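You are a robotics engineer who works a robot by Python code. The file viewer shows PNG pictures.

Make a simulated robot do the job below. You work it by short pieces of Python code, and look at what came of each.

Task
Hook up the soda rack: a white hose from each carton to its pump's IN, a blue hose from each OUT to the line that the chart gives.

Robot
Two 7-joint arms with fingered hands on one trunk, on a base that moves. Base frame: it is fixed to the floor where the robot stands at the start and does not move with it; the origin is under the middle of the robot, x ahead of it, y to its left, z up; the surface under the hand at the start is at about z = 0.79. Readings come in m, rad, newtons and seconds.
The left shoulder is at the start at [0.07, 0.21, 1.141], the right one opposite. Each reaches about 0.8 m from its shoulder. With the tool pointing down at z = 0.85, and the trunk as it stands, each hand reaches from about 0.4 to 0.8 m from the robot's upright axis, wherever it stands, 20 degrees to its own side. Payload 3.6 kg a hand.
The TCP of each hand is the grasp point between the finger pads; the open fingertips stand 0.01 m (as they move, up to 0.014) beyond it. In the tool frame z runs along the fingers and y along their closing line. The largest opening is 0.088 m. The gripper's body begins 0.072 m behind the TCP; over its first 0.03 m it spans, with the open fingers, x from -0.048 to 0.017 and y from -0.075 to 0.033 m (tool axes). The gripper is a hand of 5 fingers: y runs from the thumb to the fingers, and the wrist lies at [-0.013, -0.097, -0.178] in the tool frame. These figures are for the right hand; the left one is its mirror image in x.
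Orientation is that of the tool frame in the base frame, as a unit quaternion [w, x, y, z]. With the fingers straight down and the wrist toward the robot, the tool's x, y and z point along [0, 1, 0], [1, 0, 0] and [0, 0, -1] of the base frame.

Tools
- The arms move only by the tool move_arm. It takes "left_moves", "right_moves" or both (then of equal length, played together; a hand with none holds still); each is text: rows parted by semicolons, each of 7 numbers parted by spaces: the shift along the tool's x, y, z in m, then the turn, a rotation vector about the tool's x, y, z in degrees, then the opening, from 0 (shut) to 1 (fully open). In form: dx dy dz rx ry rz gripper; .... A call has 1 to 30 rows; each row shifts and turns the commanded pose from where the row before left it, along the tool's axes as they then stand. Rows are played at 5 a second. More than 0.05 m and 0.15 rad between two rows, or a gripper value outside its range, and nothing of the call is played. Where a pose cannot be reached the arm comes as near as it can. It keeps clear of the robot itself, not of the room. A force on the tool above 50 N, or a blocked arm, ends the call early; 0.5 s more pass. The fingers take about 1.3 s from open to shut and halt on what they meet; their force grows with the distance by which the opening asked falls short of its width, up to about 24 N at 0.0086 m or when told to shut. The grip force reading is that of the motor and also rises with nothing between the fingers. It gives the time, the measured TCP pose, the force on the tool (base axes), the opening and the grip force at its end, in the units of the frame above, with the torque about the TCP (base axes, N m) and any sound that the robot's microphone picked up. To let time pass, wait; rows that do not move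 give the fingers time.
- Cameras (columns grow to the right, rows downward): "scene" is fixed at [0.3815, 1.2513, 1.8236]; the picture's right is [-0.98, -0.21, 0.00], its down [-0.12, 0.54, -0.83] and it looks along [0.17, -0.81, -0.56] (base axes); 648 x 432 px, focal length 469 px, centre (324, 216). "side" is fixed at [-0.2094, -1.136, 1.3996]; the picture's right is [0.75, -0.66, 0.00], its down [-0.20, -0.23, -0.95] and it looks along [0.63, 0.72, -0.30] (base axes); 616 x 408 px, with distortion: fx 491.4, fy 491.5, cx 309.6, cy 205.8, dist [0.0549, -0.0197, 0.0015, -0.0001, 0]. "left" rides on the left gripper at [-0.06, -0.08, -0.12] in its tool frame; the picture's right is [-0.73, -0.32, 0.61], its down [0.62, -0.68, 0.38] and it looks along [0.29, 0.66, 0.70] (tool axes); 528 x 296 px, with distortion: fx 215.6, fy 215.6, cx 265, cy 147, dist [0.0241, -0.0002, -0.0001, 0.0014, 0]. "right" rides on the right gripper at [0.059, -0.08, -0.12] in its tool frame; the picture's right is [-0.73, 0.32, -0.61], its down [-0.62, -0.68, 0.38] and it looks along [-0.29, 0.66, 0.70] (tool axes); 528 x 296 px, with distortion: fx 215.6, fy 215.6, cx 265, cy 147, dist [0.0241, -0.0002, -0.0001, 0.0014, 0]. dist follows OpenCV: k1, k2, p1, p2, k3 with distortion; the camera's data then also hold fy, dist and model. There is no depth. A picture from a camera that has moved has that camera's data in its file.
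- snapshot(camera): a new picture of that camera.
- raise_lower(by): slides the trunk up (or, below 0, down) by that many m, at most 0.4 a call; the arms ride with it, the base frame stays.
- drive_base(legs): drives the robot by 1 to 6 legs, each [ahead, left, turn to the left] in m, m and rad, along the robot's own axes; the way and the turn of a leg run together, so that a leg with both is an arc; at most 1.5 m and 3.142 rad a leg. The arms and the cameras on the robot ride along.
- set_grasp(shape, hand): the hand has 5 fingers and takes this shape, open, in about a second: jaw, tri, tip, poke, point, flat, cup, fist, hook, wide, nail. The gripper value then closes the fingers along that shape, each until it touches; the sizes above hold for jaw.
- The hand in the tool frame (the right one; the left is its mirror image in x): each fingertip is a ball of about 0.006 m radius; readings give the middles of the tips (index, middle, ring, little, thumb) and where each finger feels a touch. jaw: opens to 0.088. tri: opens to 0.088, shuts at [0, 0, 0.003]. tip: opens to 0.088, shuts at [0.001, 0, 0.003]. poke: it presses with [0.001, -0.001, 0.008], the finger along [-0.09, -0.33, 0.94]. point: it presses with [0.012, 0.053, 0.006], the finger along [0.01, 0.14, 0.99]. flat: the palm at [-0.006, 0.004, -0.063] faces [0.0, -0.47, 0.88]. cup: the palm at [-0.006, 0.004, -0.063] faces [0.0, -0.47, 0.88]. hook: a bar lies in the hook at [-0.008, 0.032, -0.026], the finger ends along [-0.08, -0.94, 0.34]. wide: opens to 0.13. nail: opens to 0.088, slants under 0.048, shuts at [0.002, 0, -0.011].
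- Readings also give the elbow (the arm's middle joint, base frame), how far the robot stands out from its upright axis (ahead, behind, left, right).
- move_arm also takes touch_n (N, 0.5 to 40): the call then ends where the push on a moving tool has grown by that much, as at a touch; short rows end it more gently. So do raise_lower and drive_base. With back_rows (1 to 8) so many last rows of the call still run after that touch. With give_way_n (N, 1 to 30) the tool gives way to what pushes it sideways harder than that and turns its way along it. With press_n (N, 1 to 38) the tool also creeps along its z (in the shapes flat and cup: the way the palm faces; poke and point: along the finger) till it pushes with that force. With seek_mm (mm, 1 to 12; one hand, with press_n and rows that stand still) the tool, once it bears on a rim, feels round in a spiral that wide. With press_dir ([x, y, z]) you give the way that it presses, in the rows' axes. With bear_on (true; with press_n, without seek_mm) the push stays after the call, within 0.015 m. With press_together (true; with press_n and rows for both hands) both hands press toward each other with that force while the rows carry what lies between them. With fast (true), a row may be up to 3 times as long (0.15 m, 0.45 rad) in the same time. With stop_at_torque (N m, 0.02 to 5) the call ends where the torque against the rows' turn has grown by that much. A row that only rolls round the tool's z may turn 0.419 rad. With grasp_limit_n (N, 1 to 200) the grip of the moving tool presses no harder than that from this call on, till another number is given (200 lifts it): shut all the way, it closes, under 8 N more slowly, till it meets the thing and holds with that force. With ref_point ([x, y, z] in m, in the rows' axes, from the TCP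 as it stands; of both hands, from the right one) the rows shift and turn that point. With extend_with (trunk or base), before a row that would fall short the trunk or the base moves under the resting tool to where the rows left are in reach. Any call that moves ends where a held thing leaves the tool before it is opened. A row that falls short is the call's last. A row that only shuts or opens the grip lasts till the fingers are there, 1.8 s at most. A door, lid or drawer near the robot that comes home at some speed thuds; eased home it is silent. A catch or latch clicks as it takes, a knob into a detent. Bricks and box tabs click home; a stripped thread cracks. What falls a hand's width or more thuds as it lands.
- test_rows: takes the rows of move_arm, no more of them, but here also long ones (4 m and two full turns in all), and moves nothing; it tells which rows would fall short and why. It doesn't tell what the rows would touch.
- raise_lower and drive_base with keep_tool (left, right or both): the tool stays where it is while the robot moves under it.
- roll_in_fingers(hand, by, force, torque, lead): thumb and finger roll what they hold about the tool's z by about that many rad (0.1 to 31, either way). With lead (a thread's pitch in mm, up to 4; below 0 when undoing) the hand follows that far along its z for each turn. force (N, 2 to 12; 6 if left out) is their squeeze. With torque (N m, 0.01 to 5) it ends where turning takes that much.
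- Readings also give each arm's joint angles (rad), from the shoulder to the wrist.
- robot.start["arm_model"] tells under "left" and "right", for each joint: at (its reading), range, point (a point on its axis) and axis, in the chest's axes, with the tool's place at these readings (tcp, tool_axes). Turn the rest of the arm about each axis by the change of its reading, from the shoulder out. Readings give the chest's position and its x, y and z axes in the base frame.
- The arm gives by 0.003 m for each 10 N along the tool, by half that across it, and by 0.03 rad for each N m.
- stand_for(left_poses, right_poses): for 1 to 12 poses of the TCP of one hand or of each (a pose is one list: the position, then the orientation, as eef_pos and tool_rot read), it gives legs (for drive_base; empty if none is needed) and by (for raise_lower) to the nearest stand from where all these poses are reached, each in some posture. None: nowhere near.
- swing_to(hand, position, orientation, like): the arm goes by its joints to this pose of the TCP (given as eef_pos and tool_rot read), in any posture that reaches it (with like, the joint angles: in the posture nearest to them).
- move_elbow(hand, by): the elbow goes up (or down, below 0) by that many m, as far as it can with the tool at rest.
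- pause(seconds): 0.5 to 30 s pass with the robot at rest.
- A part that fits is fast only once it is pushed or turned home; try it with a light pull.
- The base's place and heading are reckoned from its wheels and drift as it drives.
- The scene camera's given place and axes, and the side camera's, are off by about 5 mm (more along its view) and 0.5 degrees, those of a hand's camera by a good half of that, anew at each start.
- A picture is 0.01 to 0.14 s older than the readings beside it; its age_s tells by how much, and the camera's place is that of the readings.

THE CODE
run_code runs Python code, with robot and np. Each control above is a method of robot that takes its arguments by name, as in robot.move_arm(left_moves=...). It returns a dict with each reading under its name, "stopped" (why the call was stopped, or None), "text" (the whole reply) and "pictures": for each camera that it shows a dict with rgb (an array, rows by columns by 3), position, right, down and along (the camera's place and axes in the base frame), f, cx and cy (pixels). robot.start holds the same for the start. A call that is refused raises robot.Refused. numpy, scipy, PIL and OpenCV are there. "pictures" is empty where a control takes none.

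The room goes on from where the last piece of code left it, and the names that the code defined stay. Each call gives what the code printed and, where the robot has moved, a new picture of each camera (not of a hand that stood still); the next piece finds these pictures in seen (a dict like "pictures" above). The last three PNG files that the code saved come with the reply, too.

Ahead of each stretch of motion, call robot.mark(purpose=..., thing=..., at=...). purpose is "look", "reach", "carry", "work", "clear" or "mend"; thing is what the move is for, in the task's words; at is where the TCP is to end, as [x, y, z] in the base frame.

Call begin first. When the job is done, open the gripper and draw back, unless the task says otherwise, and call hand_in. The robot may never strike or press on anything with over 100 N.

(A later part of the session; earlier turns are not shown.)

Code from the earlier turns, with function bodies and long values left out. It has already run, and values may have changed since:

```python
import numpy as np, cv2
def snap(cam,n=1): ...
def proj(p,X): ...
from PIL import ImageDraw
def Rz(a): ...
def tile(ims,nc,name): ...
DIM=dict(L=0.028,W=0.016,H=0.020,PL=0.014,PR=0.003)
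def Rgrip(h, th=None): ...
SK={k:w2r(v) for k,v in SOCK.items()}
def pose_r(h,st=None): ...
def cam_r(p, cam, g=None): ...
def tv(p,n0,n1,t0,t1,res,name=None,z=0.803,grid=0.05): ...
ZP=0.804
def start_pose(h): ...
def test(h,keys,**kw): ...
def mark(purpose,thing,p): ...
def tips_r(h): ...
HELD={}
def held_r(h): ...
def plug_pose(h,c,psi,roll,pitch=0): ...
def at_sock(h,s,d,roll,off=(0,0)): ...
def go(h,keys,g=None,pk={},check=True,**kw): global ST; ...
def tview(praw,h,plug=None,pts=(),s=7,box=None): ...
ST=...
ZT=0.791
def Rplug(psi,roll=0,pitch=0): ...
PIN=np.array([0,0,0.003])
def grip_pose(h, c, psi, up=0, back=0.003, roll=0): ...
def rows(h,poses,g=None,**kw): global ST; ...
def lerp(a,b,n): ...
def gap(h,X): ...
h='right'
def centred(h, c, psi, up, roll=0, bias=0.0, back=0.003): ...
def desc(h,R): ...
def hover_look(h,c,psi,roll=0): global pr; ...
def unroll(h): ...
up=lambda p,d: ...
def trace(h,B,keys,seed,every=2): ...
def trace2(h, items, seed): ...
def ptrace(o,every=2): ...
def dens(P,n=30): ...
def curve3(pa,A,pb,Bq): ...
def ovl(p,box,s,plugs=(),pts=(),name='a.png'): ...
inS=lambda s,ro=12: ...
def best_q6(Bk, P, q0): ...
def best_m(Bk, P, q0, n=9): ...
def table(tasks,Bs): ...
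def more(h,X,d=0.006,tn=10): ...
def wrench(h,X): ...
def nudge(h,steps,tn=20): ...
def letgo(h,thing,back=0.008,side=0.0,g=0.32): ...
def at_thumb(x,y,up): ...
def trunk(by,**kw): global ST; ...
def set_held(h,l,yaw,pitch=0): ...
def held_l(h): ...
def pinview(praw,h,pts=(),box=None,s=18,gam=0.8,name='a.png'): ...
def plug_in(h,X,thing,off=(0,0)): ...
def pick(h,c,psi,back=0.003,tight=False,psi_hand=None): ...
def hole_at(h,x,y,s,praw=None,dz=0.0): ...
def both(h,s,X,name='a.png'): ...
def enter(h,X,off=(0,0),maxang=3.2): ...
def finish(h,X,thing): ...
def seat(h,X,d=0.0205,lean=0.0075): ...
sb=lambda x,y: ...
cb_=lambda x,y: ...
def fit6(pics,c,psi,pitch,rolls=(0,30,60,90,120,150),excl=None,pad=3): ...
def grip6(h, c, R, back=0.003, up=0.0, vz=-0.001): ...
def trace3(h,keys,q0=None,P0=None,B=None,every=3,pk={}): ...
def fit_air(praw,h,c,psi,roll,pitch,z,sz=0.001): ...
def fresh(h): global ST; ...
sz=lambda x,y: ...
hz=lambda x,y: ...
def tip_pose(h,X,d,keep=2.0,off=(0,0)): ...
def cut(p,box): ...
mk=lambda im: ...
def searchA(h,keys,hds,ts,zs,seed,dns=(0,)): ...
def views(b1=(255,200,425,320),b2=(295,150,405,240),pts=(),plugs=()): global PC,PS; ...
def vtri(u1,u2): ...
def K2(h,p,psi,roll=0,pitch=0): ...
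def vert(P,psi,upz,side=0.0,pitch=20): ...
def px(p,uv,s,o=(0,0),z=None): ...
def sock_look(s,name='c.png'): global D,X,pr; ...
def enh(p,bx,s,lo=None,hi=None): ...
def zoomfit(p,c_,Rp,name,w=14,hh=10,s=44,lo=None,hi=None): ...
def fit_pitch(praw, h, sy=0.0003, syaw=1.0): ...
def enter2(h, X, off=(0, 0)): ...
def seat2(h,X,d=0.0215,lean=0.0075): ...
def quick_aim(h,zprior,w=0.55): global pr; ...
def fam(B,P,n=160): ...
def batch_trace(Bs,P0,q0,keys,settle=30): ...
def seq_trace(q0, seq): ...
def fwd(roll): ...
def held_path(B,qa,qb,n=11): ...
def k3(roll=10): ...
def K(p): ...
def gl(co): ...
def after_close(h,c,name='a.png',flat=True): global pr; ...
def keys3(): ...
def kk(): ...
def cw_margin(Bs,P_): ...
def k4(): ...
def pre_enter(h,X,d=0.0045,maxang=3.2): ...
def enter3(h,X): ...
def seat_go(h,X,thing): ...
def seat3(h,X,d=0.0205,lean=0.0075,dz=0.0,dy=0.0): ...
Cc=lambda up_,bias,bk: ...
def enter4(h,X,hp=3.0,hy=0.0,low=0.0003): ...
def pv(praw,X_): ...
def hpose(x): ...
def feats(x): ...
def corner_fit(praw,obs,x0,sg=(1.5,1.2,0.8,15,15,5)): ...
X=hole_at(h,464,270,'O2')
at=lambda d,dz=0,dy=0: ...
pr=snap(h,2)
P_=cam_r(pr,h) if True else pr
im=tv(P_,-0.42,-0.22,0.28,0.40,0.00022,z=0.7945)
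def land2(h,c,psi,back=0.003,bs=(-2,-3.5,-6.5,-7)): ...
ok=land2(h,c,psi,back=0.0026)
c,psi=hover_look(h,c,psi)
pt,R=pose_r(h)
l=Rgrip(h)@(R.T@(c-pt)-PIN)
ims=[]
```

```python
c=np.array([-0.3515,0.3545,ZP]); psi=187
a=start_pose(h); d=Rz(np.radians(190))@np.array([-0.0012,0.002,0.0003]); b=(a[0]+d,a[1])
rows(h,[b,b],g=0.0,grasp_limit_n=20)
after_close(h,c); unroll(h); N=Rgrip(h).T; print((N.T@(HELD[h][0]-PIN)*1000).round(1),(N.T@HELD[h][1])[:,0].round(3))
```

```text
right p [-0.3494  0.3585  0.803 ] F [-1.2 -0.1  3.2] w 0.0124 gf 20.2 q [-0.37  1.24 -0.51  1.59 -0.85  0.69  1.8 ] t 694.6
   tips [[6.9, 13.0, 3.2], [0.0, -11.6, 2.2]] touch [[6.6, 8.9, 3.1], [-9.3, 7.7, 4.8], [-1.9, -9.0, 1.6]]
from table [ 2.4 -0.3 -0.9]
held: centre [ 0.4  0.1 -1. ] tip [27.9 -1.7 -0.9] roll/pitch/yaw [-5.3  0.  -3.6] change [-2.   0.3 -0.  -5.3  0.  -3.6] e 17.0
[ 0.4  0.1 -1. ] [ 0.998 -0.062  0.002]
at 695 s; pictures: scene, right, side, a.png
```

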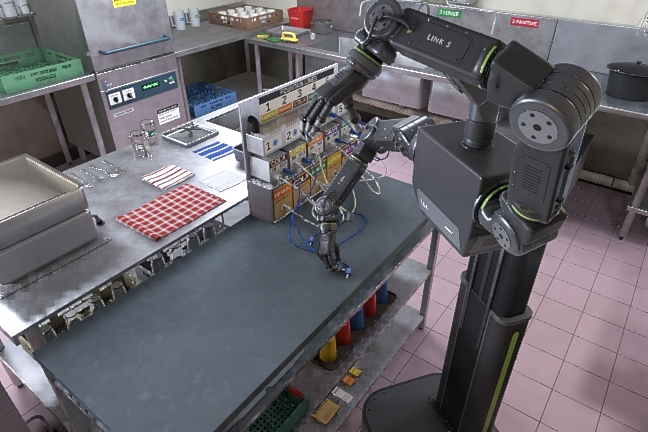

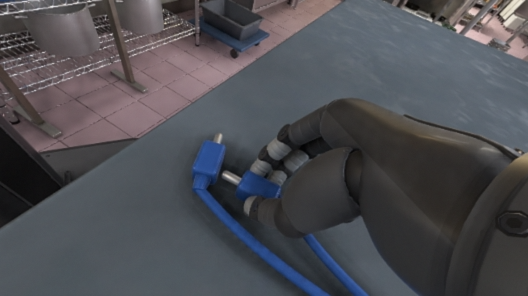

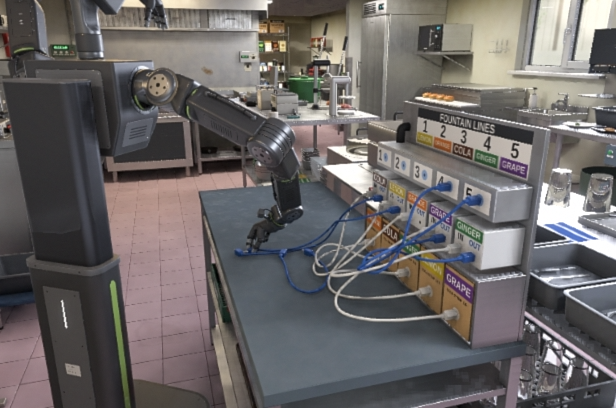

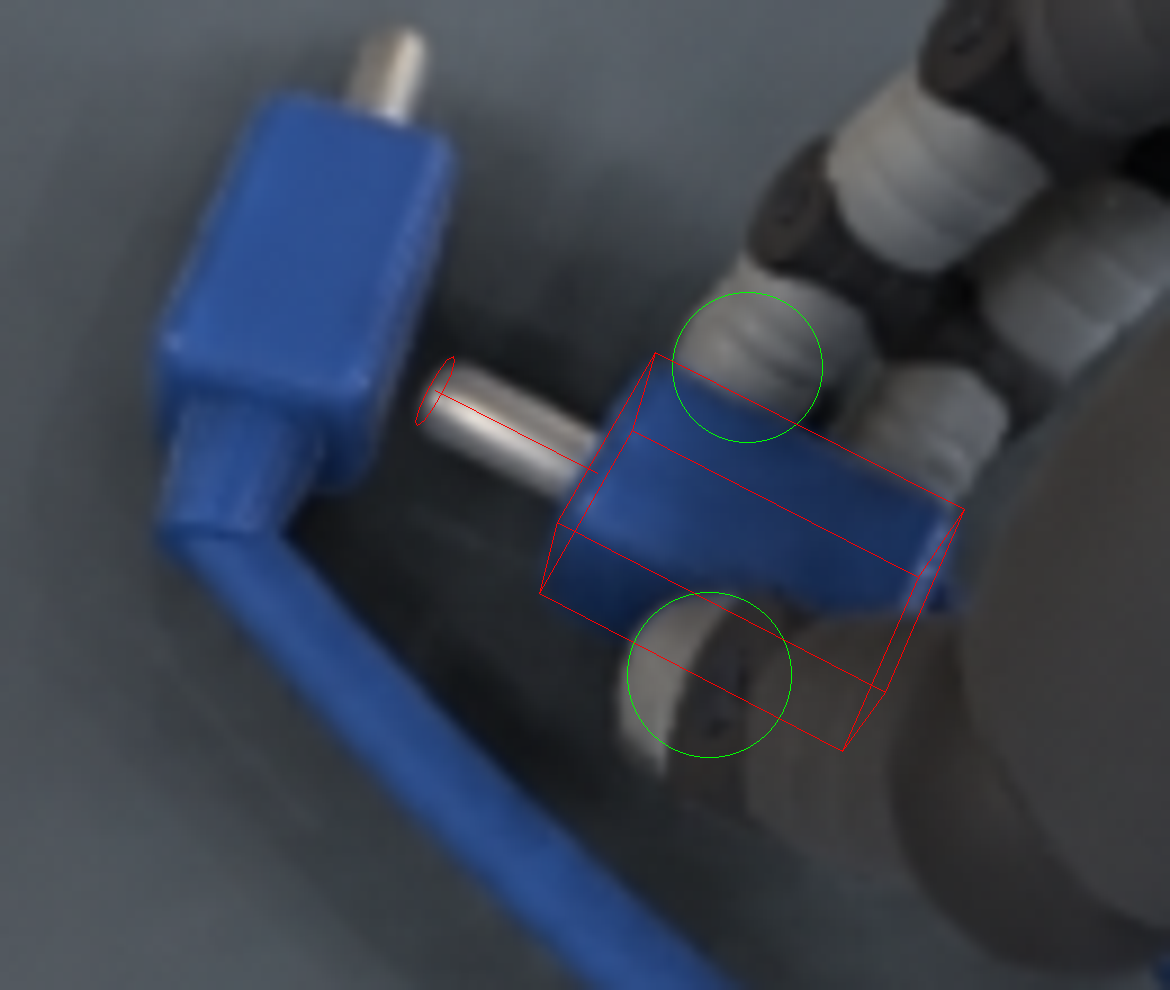

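```python
set_held(h,[0.8,0.1,-0.9],-3.0,0)
cc,Rp=held_r(h)
keys=[plug_pose(h,cc+[0.008,0,0.045],190,0),plug_pose(h,[-0.29,0.31,0.93],225,0),plug_pose(h,[-0.20,0.24,1.02],290,2),plug_pose(h,[-0.10,0.22,1.09],345,6),at_sock(h,'L1',0.028,8)]
q=trace3(h,keys); print(test(h,keys), SK['L1'], DIM)
```

```text
0.53 [-0.32  0.34  0.87] [-0.35  1.46 -0.48  1.66 -0.77  0.88  1.72]
   0.15 [-0.29  0.31  0.93] [-0.2   1.53 -0.48  1.61 -0.88  1.26  1.57]
   -0.65 [-0.26  0.29  0.96] [ 0.09  1.51 -0.61  1.57 -1.09  1.41  1.4 ]
   -1.56 [-0.23  0.27  0.99] [ 0.47  1.53 -0.86  1.6  -1.28  1.41  1.15]
   -2.14 [-0.2   0.24  1.02] [ 0.54  1.6  -0.83  1.7  -1.47  1.41  0.85]
   -0.16 [-0.16  0.23  1.05] [-0.37  2.05 -0.37  1.8  -1.36  1.41  0.48]
   0.28 [-0.12  0.22  1.08] [-0.34  2.29 -0.57  1.87 -1.43  1.13  0.17]
   0.35 [-0.04  0.22  1.1 ] [-0.23  2.21 -0.64  1.68 -1.59  0.97 -0.26]
   0.39 [-0.02  0.22  1.1 ] [-0.23  2.17 -0.62  1.6  -1.6   0.94 -0.37]
  min margin -2.17 min |q6| 0.72 25 rows
every row is in reach [0.0279 0.2189 1.0994] {'L': 0.0265, 'W': 0.016, 'H': 0.014, 'PL': 0.0143, 'PR': 0.003}
at 695 s; pictures: scene, side
```

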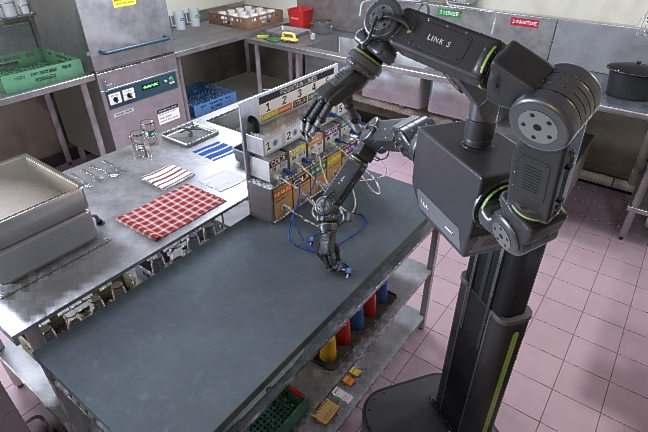

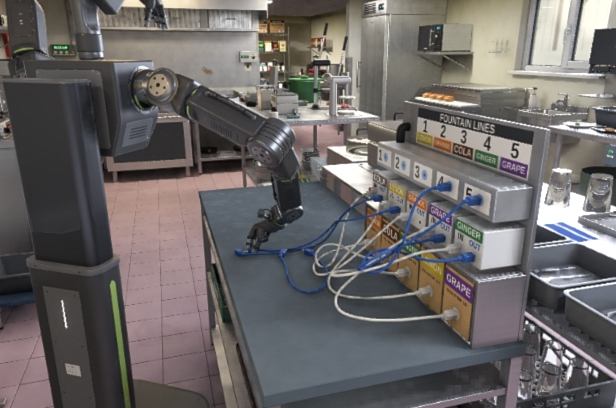

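```python
for r in (0,10,-10):
  for mid in ([-0.27,0.21,0.98],[-0.30,0.20,0.96]):
    keys=[plug_pose(h,cc+[0.005,-0.005,0.045],190,0),plug_pose(h,[-0.33,0.30,0.90],213,r/2),plug_pose(h,mid,278,r),plug_pose(h,[-0.14,0.19,1.06],340,6),at_sock(h,'L1',0.028,8)]
    print(r,mid); q=trace3(h,keys,every=0)
```

```text
0 [-0.27, 0.21, 0.98]
  min margin 0.14 min |q6| 0.71 25 rows
0 [-0.3, 0.2, 0.96]
  min margin 0.19 min |q6| 0.71 25 rows
10 [-0.27, 0.21, 0.98]
  min margin 0.27 min |q6| 0.71 25 rows
10 [-0.3, 0.2, 0.96]
  min margin 0.28 min |q6| 0.71 25 rows
-10 [-0.27, 0.21, 0.98]
  min margin -0.61 min |q6| 0.71 25 rows
-10 [-0.3, 0.2, 0.96]
  min margin -0.19 min |q6| 0.71 25 rows
at 695 s; pictures: none, as the robot has not moved
```

```python
keys=[plug_pose(h,cc+[0.005,-0.003,0.045],190,0),plug_pose(h,[-0.325,0.305,0.905],213,5),plug_pose(h,[-0.27,0.22,0.985],278,10),plug_pose(h,[-0.14,0.20,1.065],340,8),at_sock(h,'L1',0.028,8)]
mark('carry','LEMON pump blue hose to line 1',keys[-1][0])
if go(h,keys): sock_look('L1')
```

```text
go 25 rows; off mm [-2.3 -0.1  1.4] deg [-0.3  -0.1  -0.19]
right p [-0.0178  0.2182  1.1043] F [-0.2  0.4  0. ] w 0.011 gf 14.2 q [-0.23  2.22 -0.66  1.65 -1.59  0.91 -0.33] t 700.2
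   tips [[6.9, 13.0, 3.2], [-0.9, -13.4, 2.1]] touch [[7.3, 8.1, 3.4], [-6.8, 8.1, 3.4], [-1.1, -9.1, 2.4]]
{'L1': ([1.6, 2.1], 0.5)}
socket - model mm [ 0.6  0.8 -0. ] res [ 0. -0.]
body front - socket mm [-29.5  -1.1   0.6] axis [ 1.    -0.003  0.002]
at 700 s; pictures: scene, right, side, c.png
```

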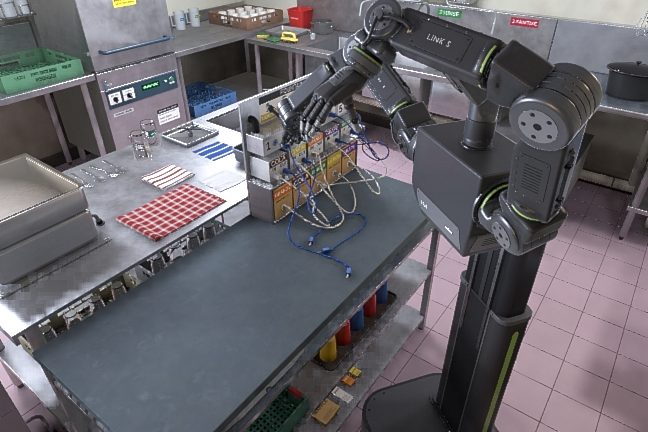

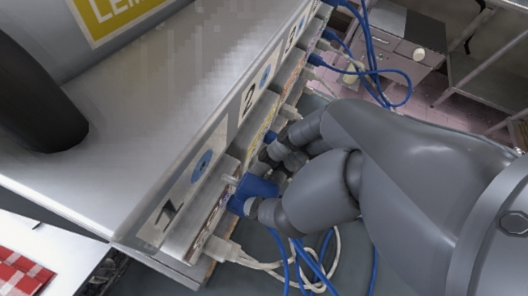

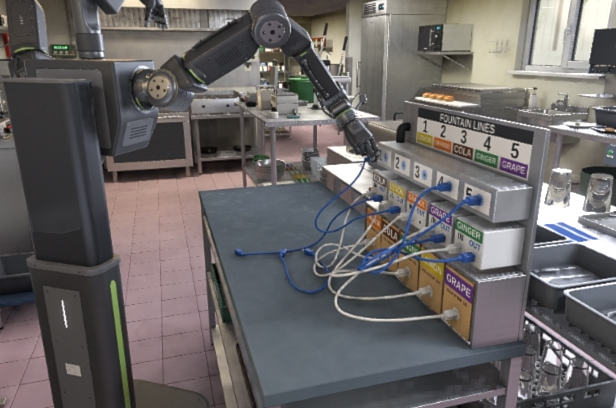

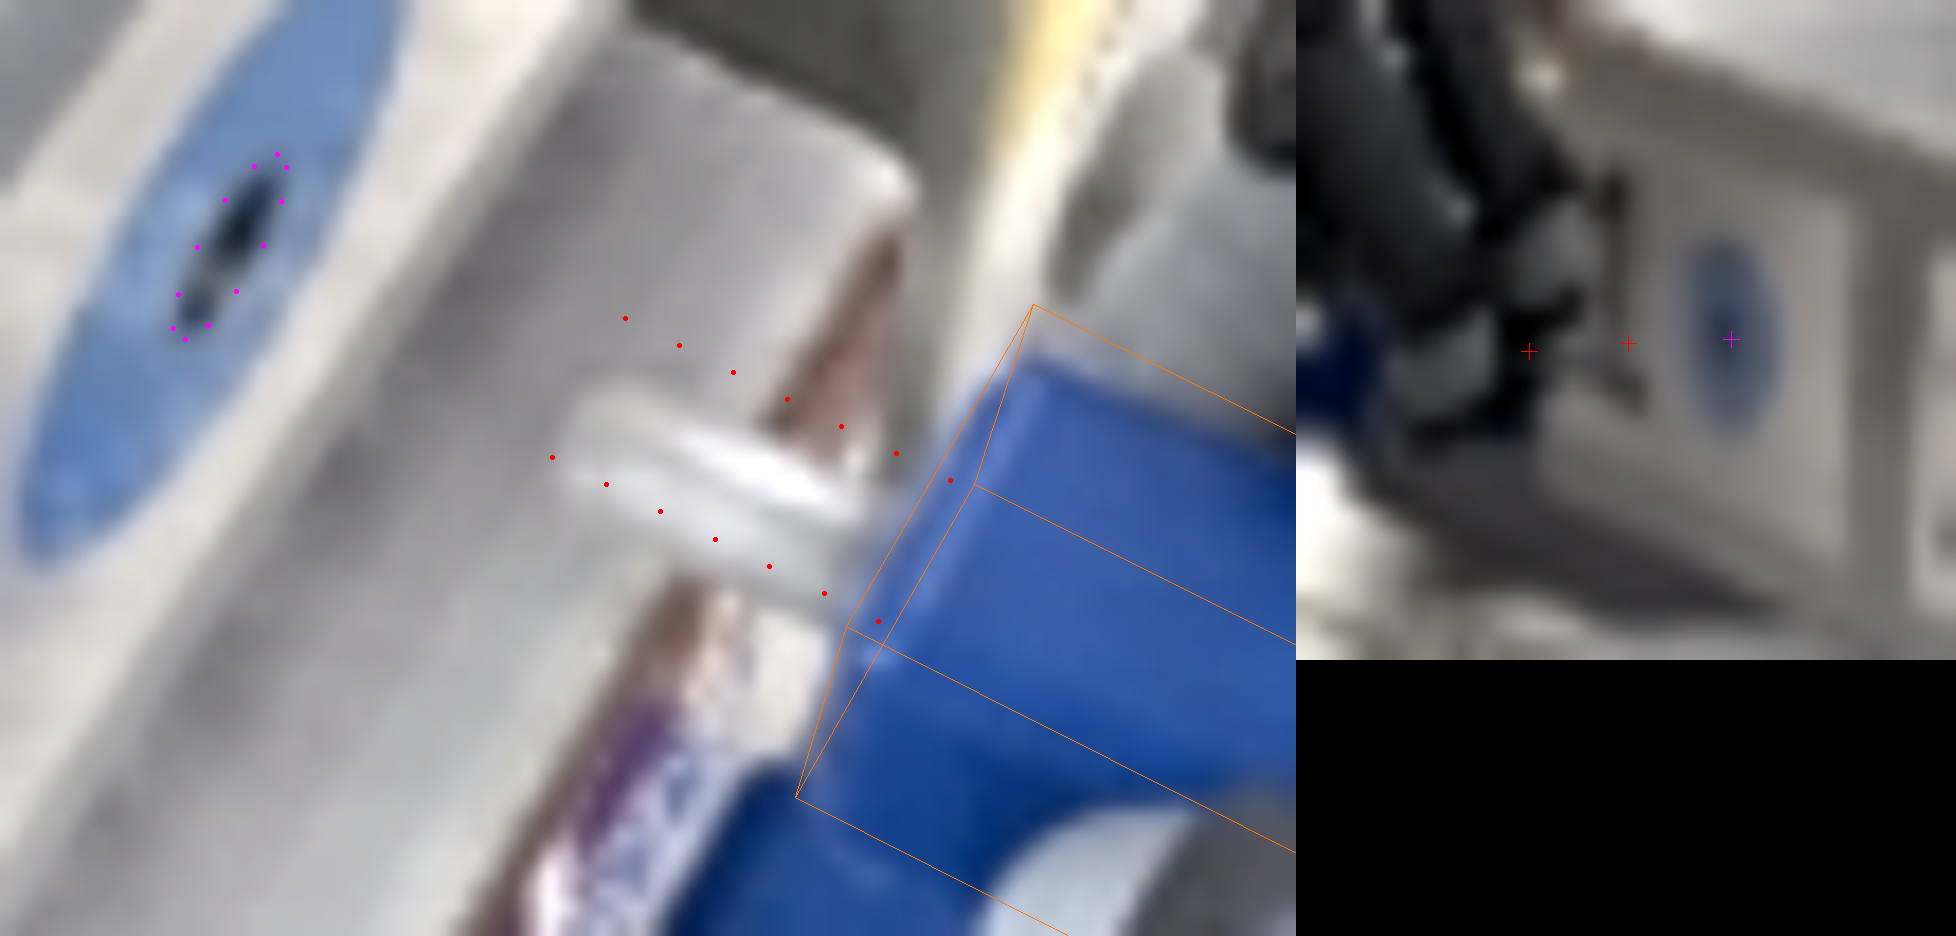

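```python
set_held(h,[0.5,1.7,-0.9],-2.5,0); pinview(pr,h,[X]); gap(h,X); print(np.array(ST[h+'_fingertips'])*1000)
PS=cam_r(snap('side',3),'side'); zoomfit(PS,*held_r(h),'b.png',w=18,hh=12,s=40)
```

```text
body front - socket mm [-29.9   0.6   0.8] axis [1.    0.006 0.003]
[[  6.9  13.    3.2]
 [ -7.3  10.6   3.6]
 [-20.6  -4.  -54.3]
 [-31.2  -5.1 -59.5]
 [ -0.9 -13.4   2.1]]
at 700 s; pictures: a.png, b.png
```

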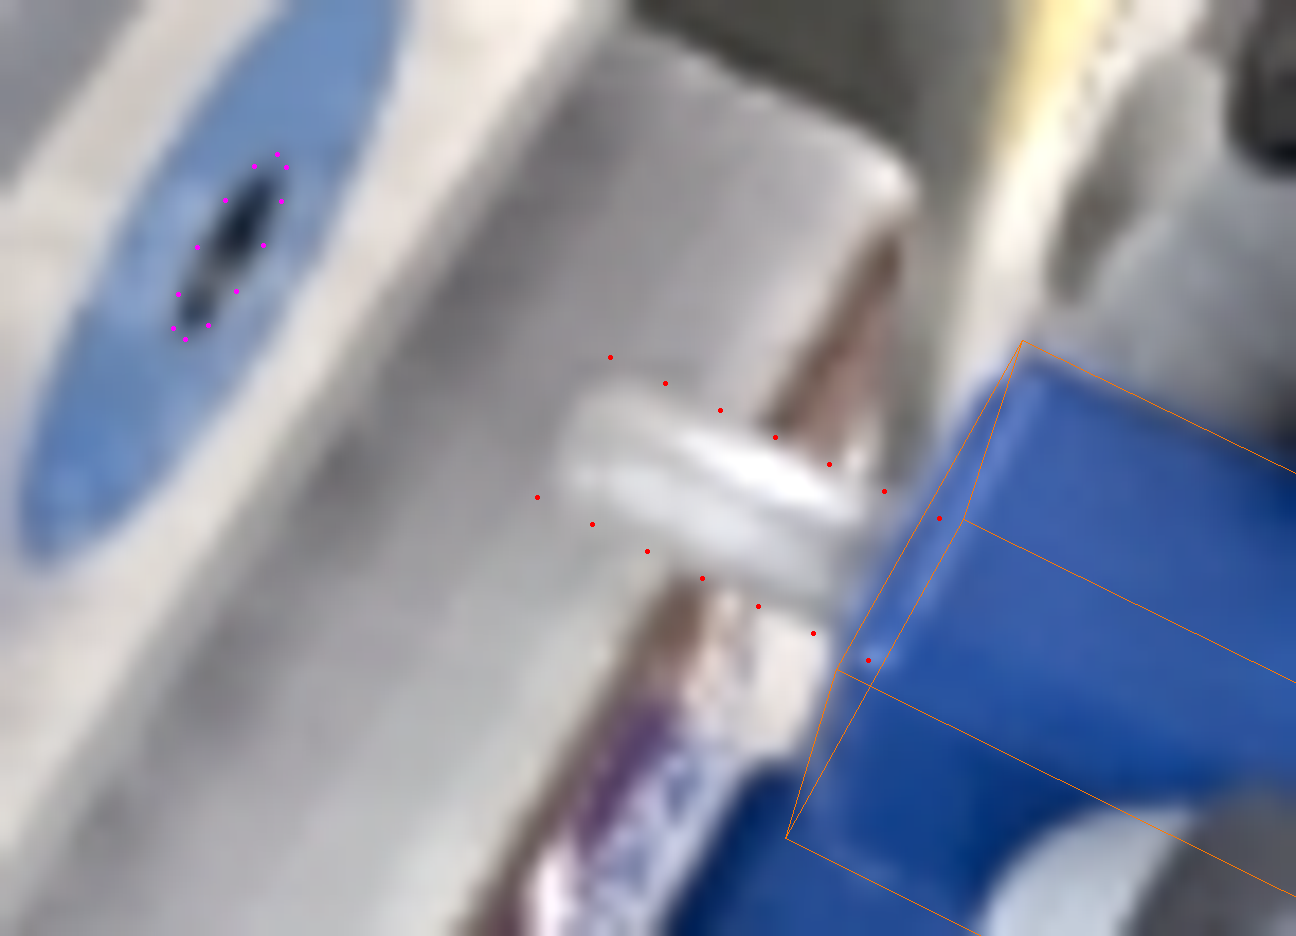

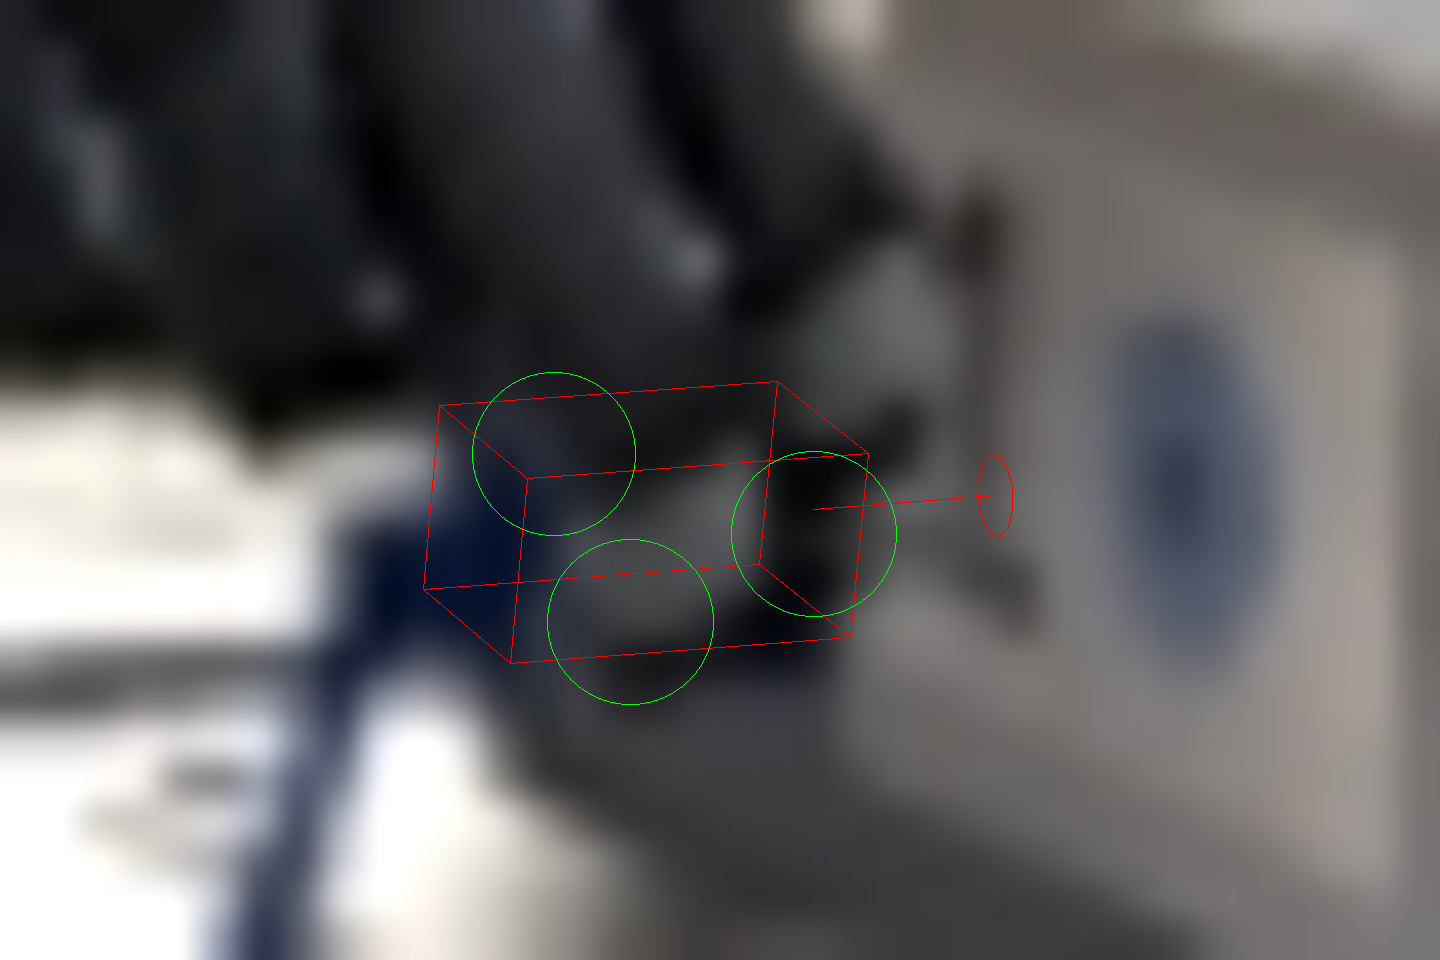

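```python
set_held(h,[0.5,1.8,-0.9],-2.5,-1)
ok=plug_in(h,X,'LEMON pump blue hose into line 1'); print(ok)
pr=snap(h,2); pinview(pr,h,[X])
```

```text
right p [-0.0002  0.2187  1.1014] F [-4.4 -1.2 -0.3] w 0.0109 gf 20.1 q [-0.27  2.18 -0.61  1.57 -1.58  0.93 -0.39] t 702.7
   tips [[8.0, 11.0, 3.6], [-0.9, -13.4, 2.1]] touch [[7.9, 7.5, 3.1], [-5.5, 7.5, 2.8], [-0.7, -8.6, 1.8]]
  EXTRA: ["stopped in row 8 (right hand): the force on the tool changed by as much as was asked; the commanded pose now lies on the row's line, as far along as the tool got"]
body front - socket mm [-13.9   1.4  -1. ] axis [1.    0.011 0.018]
   F [-4.4 -1.2 -0.3] M about pin [-0.033  0.008 -0.003] False
NOT ENTERED
False
at 703 s; pictures: scene, right, side, a.png
```

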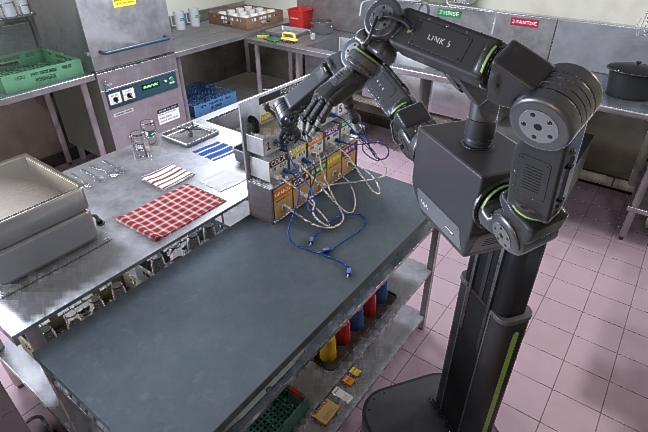

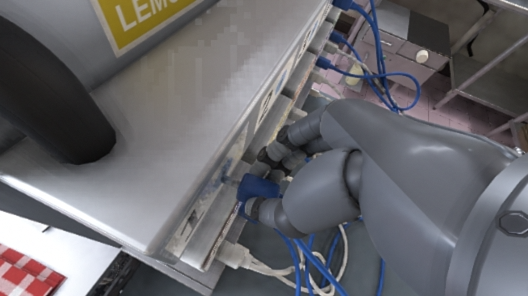

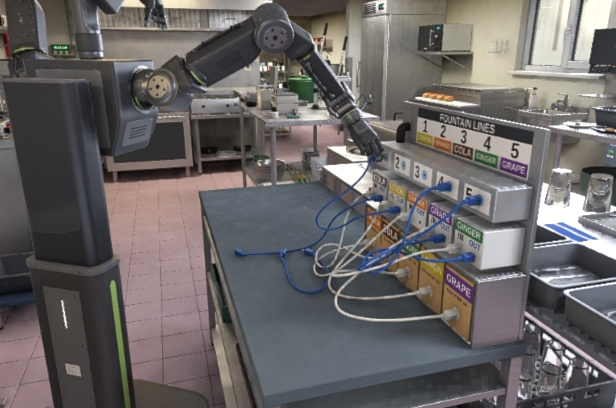

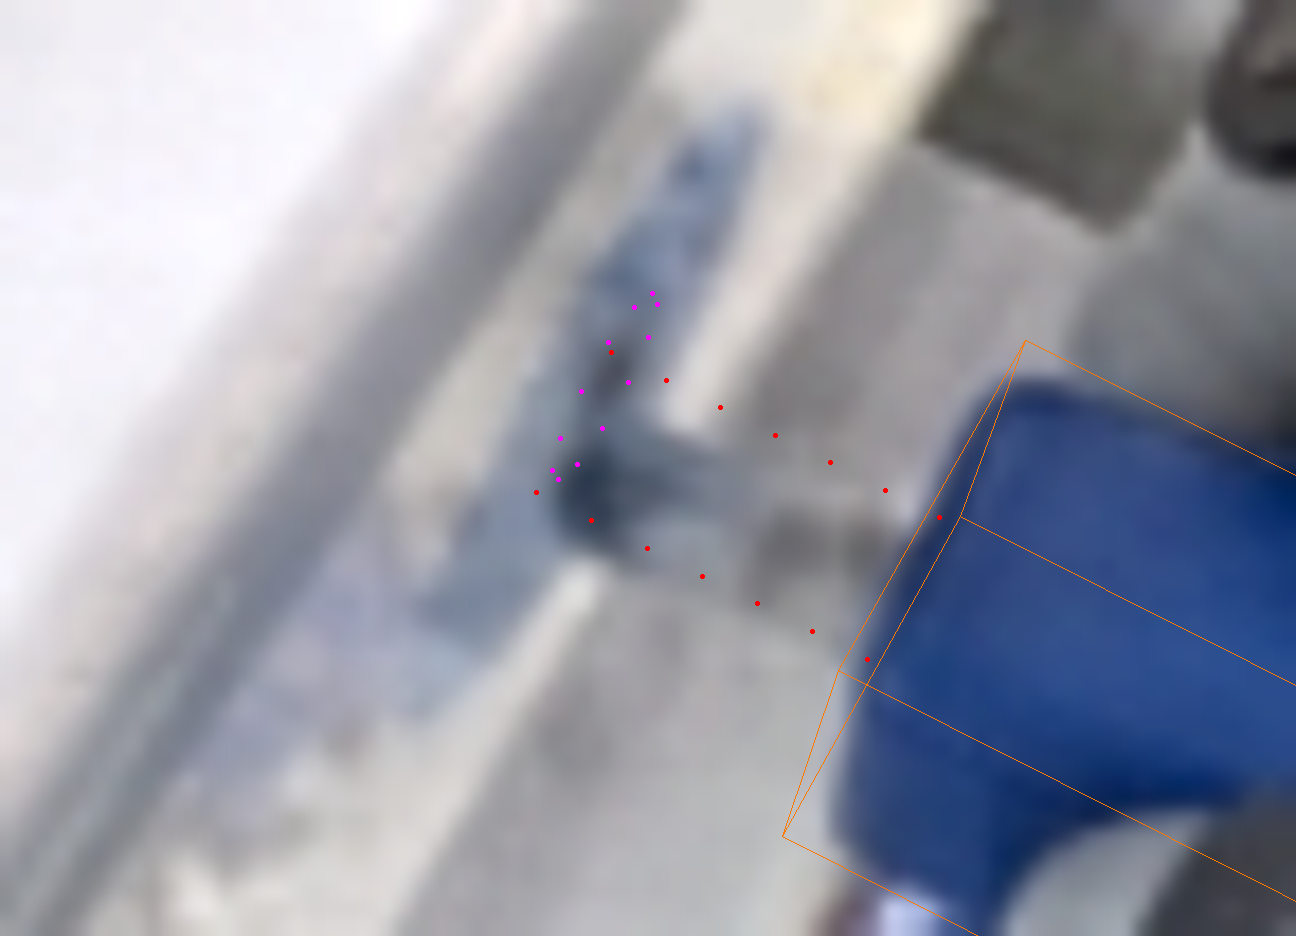

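```python
print(np.array(ST[h+'_fingertips'])*1000)
set_held(h,[-0.3,2.3,-0.9],1.5,0); pinview(pr,h,[X]); gap(h,X)
PS=cam_r(snap('side',4),'side'); zoomfit(PS,*held_r(h),'b.png',w=14,hh=10,s=44,lo=10,hi=150)
```

```text
[[  8.   11.    3.6]
 [ -6.5  11.7   3. ]
 [-20.6  -4.  -54.3]
 [-31.2  -5.1 -59.5]
 [ -0.9 -13.4   2.1]]
body front - socket mm [-14.7   2.8  -1.1] axis [0.997 0.083 0.01 ]
at 703 s; pictures: a.png, b.png
```

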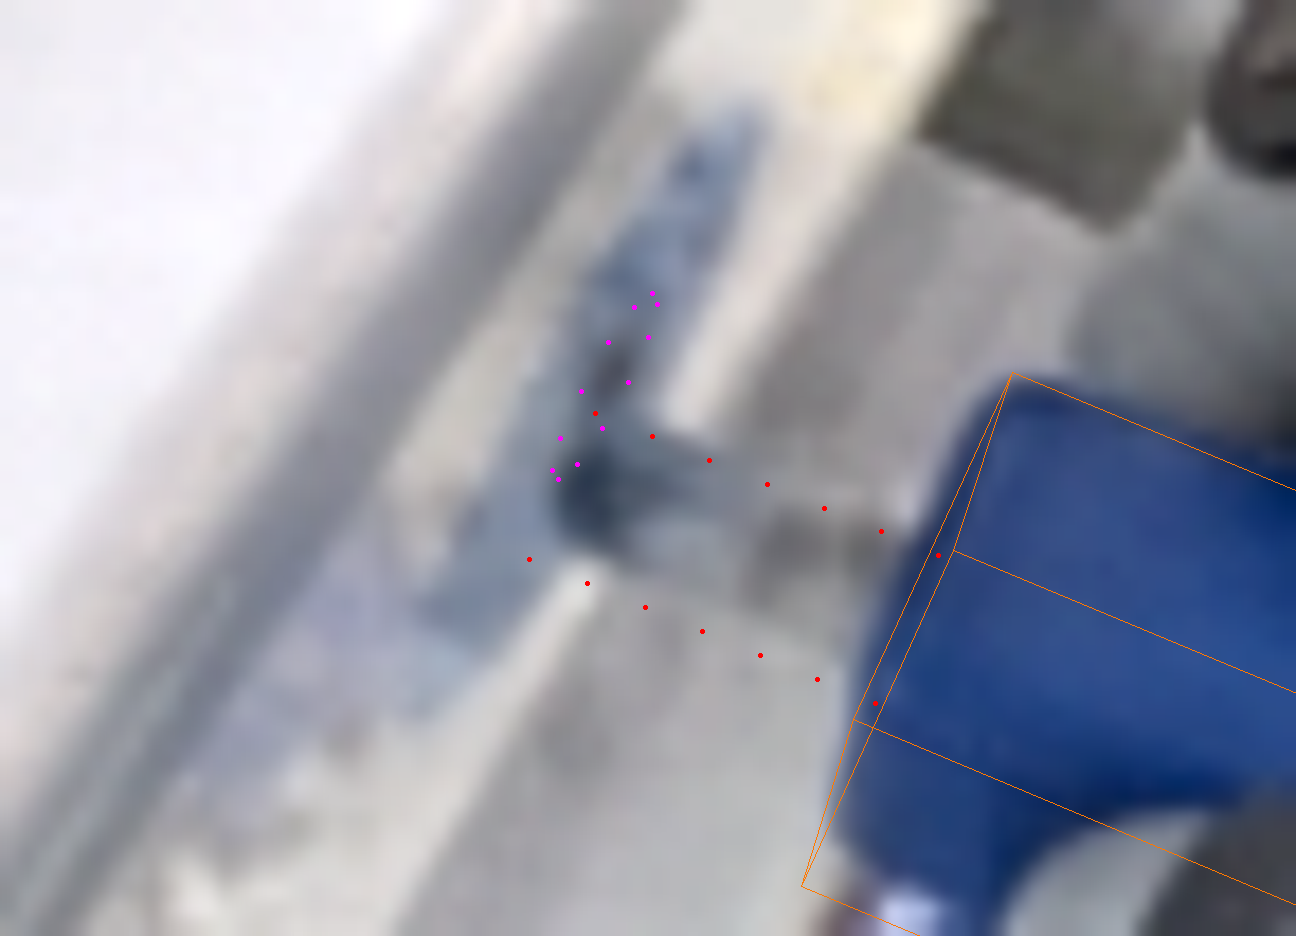

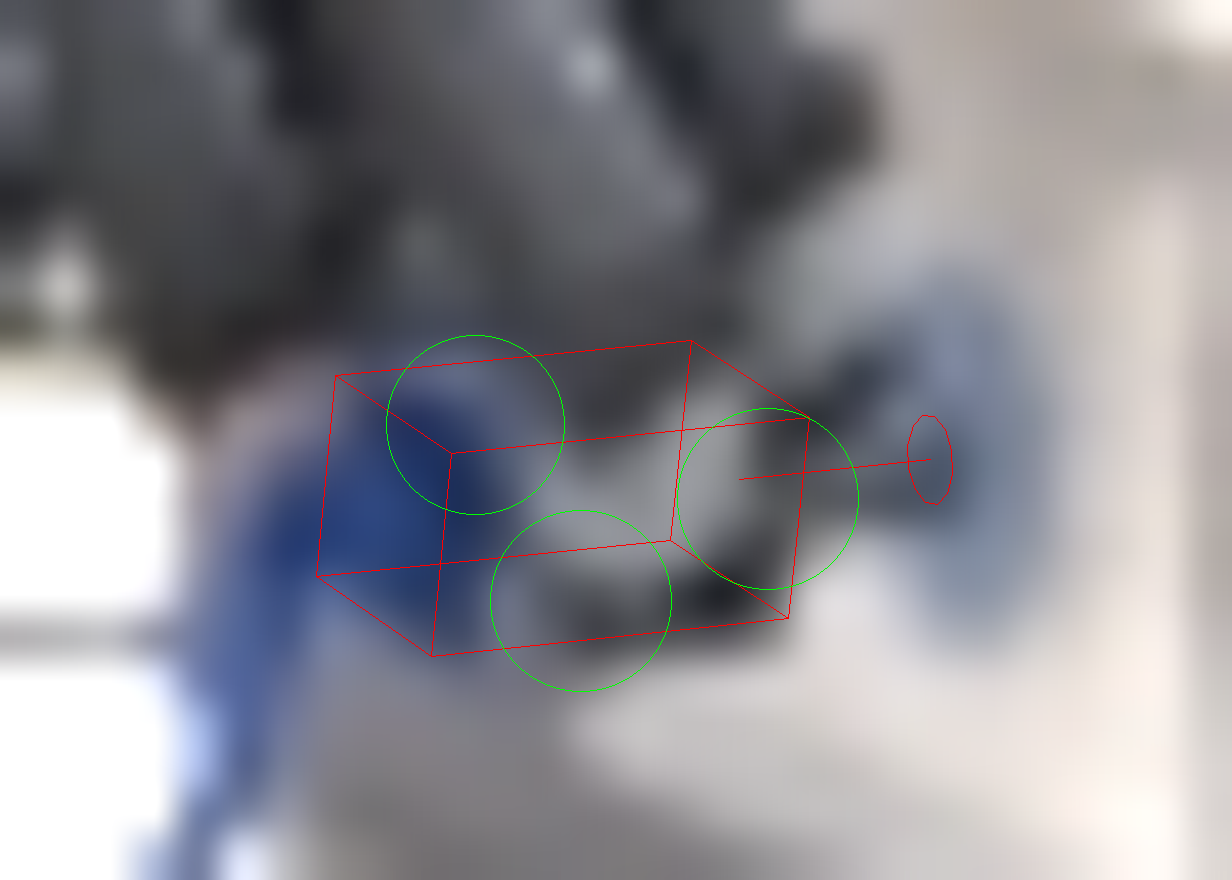

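```python
set_held(h,[-0.3,1.9,-1.4],1.0,0)
a=start_pose(h); P=lambda n_,t_,z_:(a[0]+np.array([n_,t_,z_])*0.001,a[1])
mark('mend','LEMON pump blue hose into line 1',P(5,-2.4,1.6)[0])
rows(h,[P(-2.5,-0.8,0.6),P(-3,-2.4,1.6),P(-1.2,-2.4,1.6),P(0.6,-2.4,1.6),P(2.4,-2.4,1.6),P(4.2,-2.4,1.6),P(5.5,-2.4,1.6)],touch_n=7); g=gap(h,X); wrench(h,X)
pr=snap(h,2); pinview(pr,h,[X])
```

```text
right p [-0.0001  0.2163  1.1036] F [-4.7 -0.6  0.1] w 0.0112 gf 19.8 q [-0.26  2.18 -0.62  1.56 -1.58  0.92 -0.4 ] t 704.8
   tips [[7.5, 11.6, 2.7], [-0.9, -13.4, 2.1]] touch [[6.9, 7.9, 2.8], [-8.1, 7.9, 3.0], [-1.1, -9.3, 2.6]]
  EXTRA: ["stopped in row 7 (right hand): the force on the tool changed by as much as was asked; the commanded pose now lies on the row's line, as far along as the tool got"]
body front - socket mm [-14.5  -0.    0.6] axis [0.997 0.074 0.009]
   F [-4.7 -0.6  0.1] M about pin [ 0.028 -0.071  0.034] False
at 705 s; pictures: scene, right, side, a.png
```

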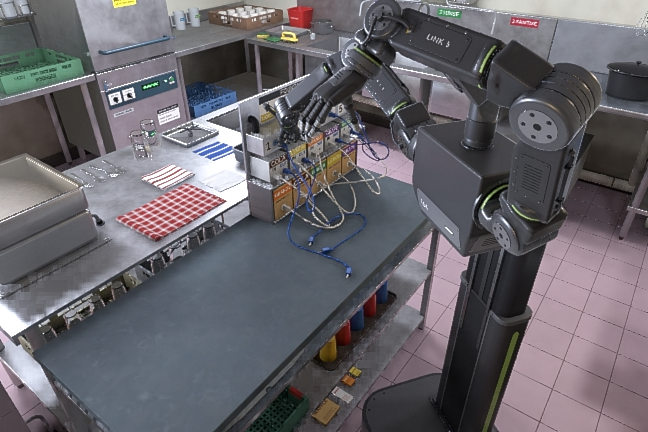

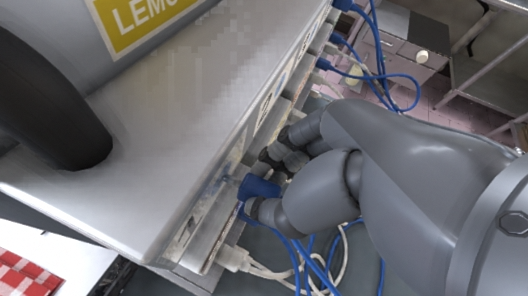

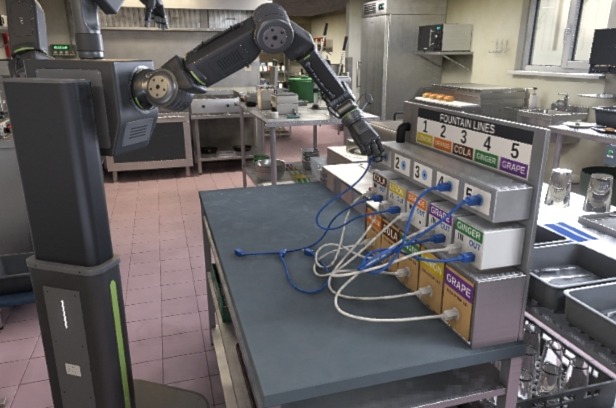

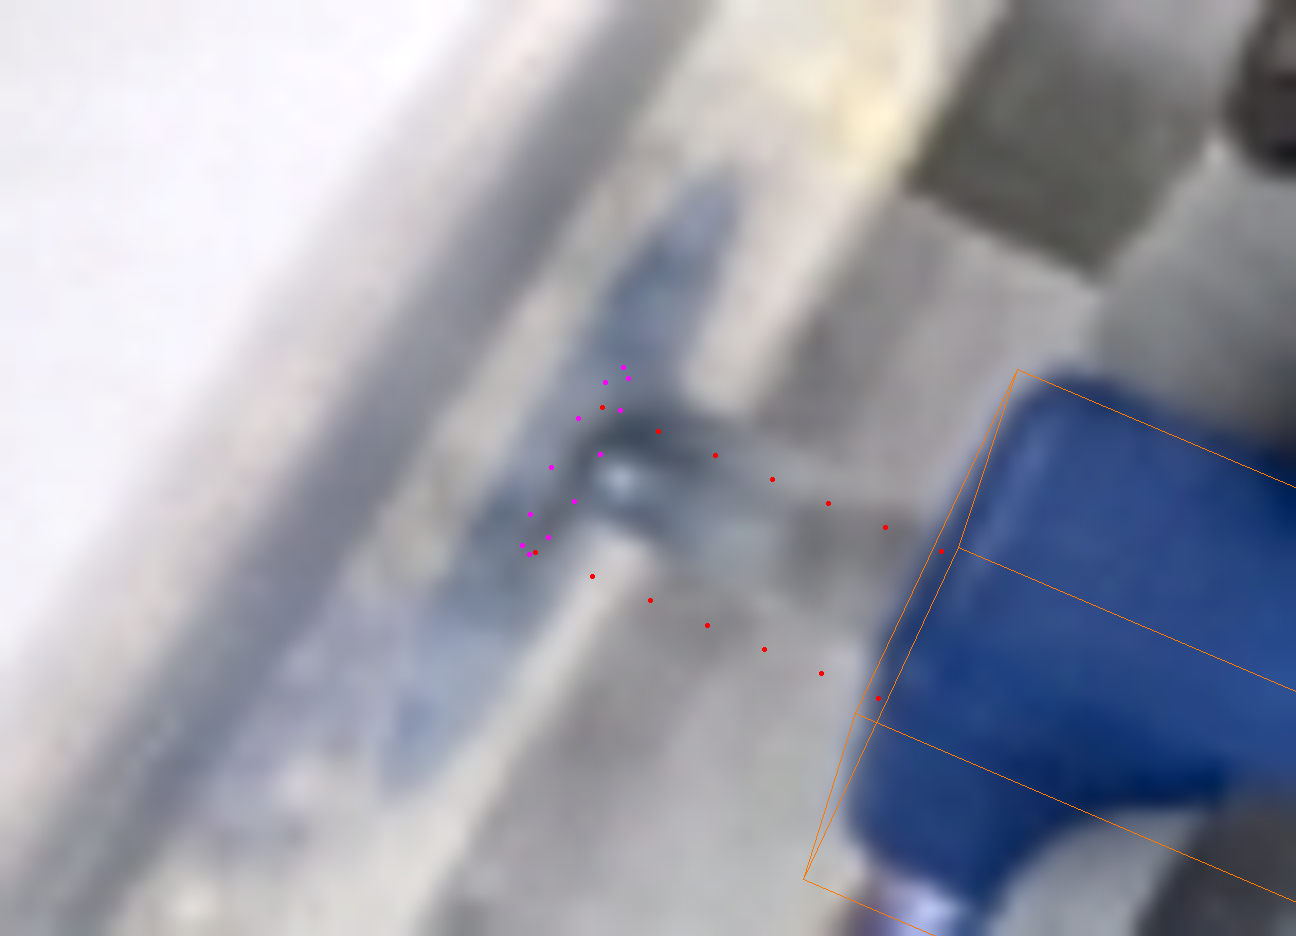

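```python
print(np.array(ST[h+'_fingertips'])*1000)
PS=cam_r(snap('side',8),'side'); PC=cam_r(snap('scene',8),'scene')
def crop(p,Xc,w,hh,s,lo,hi,pts=()):
    u=proj(p,Xc)[0]; bx=(int(u[0])-w,int(u[1])-hh,int(u[0])+w,int(u[1])+hh); i=enh(p,bx,s,lo,hi); d=ImageDraw.Draw(i)
    for X_,col in pts:
        x,y=(proj(p,X_)[0]-bx[:2]+0.5)*s; d.line([x-8,y,x+8,y],fill=col); d.line([x,y-8,x,y+8],fill=col)
    return i
cc,Rp=held_r(h); pts=[(X,(255,0,255)),(cc+Rp[:,0]*0.0275,(255,0,0)),(cc+Rp[:,0]*0.0133,(255,120,0))]
crop(PS,X-[0.01,0,0],14,10,50,10,130,pts).save('b.png'); crop(PC,X-[0.01,0,0],14,10,50,10,170,pts).save('c.png')
for p in (PS,PC): print(proj(p,[X,X+[0.001,0,0],X+[0,0.001,0],X+[0,0,0.001]]).round(2))
```

```text
[[  7.5  11.6   2.7]
 [ -9.3  11.5   3.3]
 [-20.6  -4.  -54.3]
 [-31.2  -5.1 -59.5]
 [ -0.9 -13.4   2.1]]
[[385.39 156.89]
 [385.71 156.87]
 [385.25 156.82]
 [385.41 156.55]]
[[274.61 142.3 ]
 [274.4  142.23]
 [274.42 142.39]
 [274.59 142.04]]
at 705 s; pictures: b.png, c.png
```

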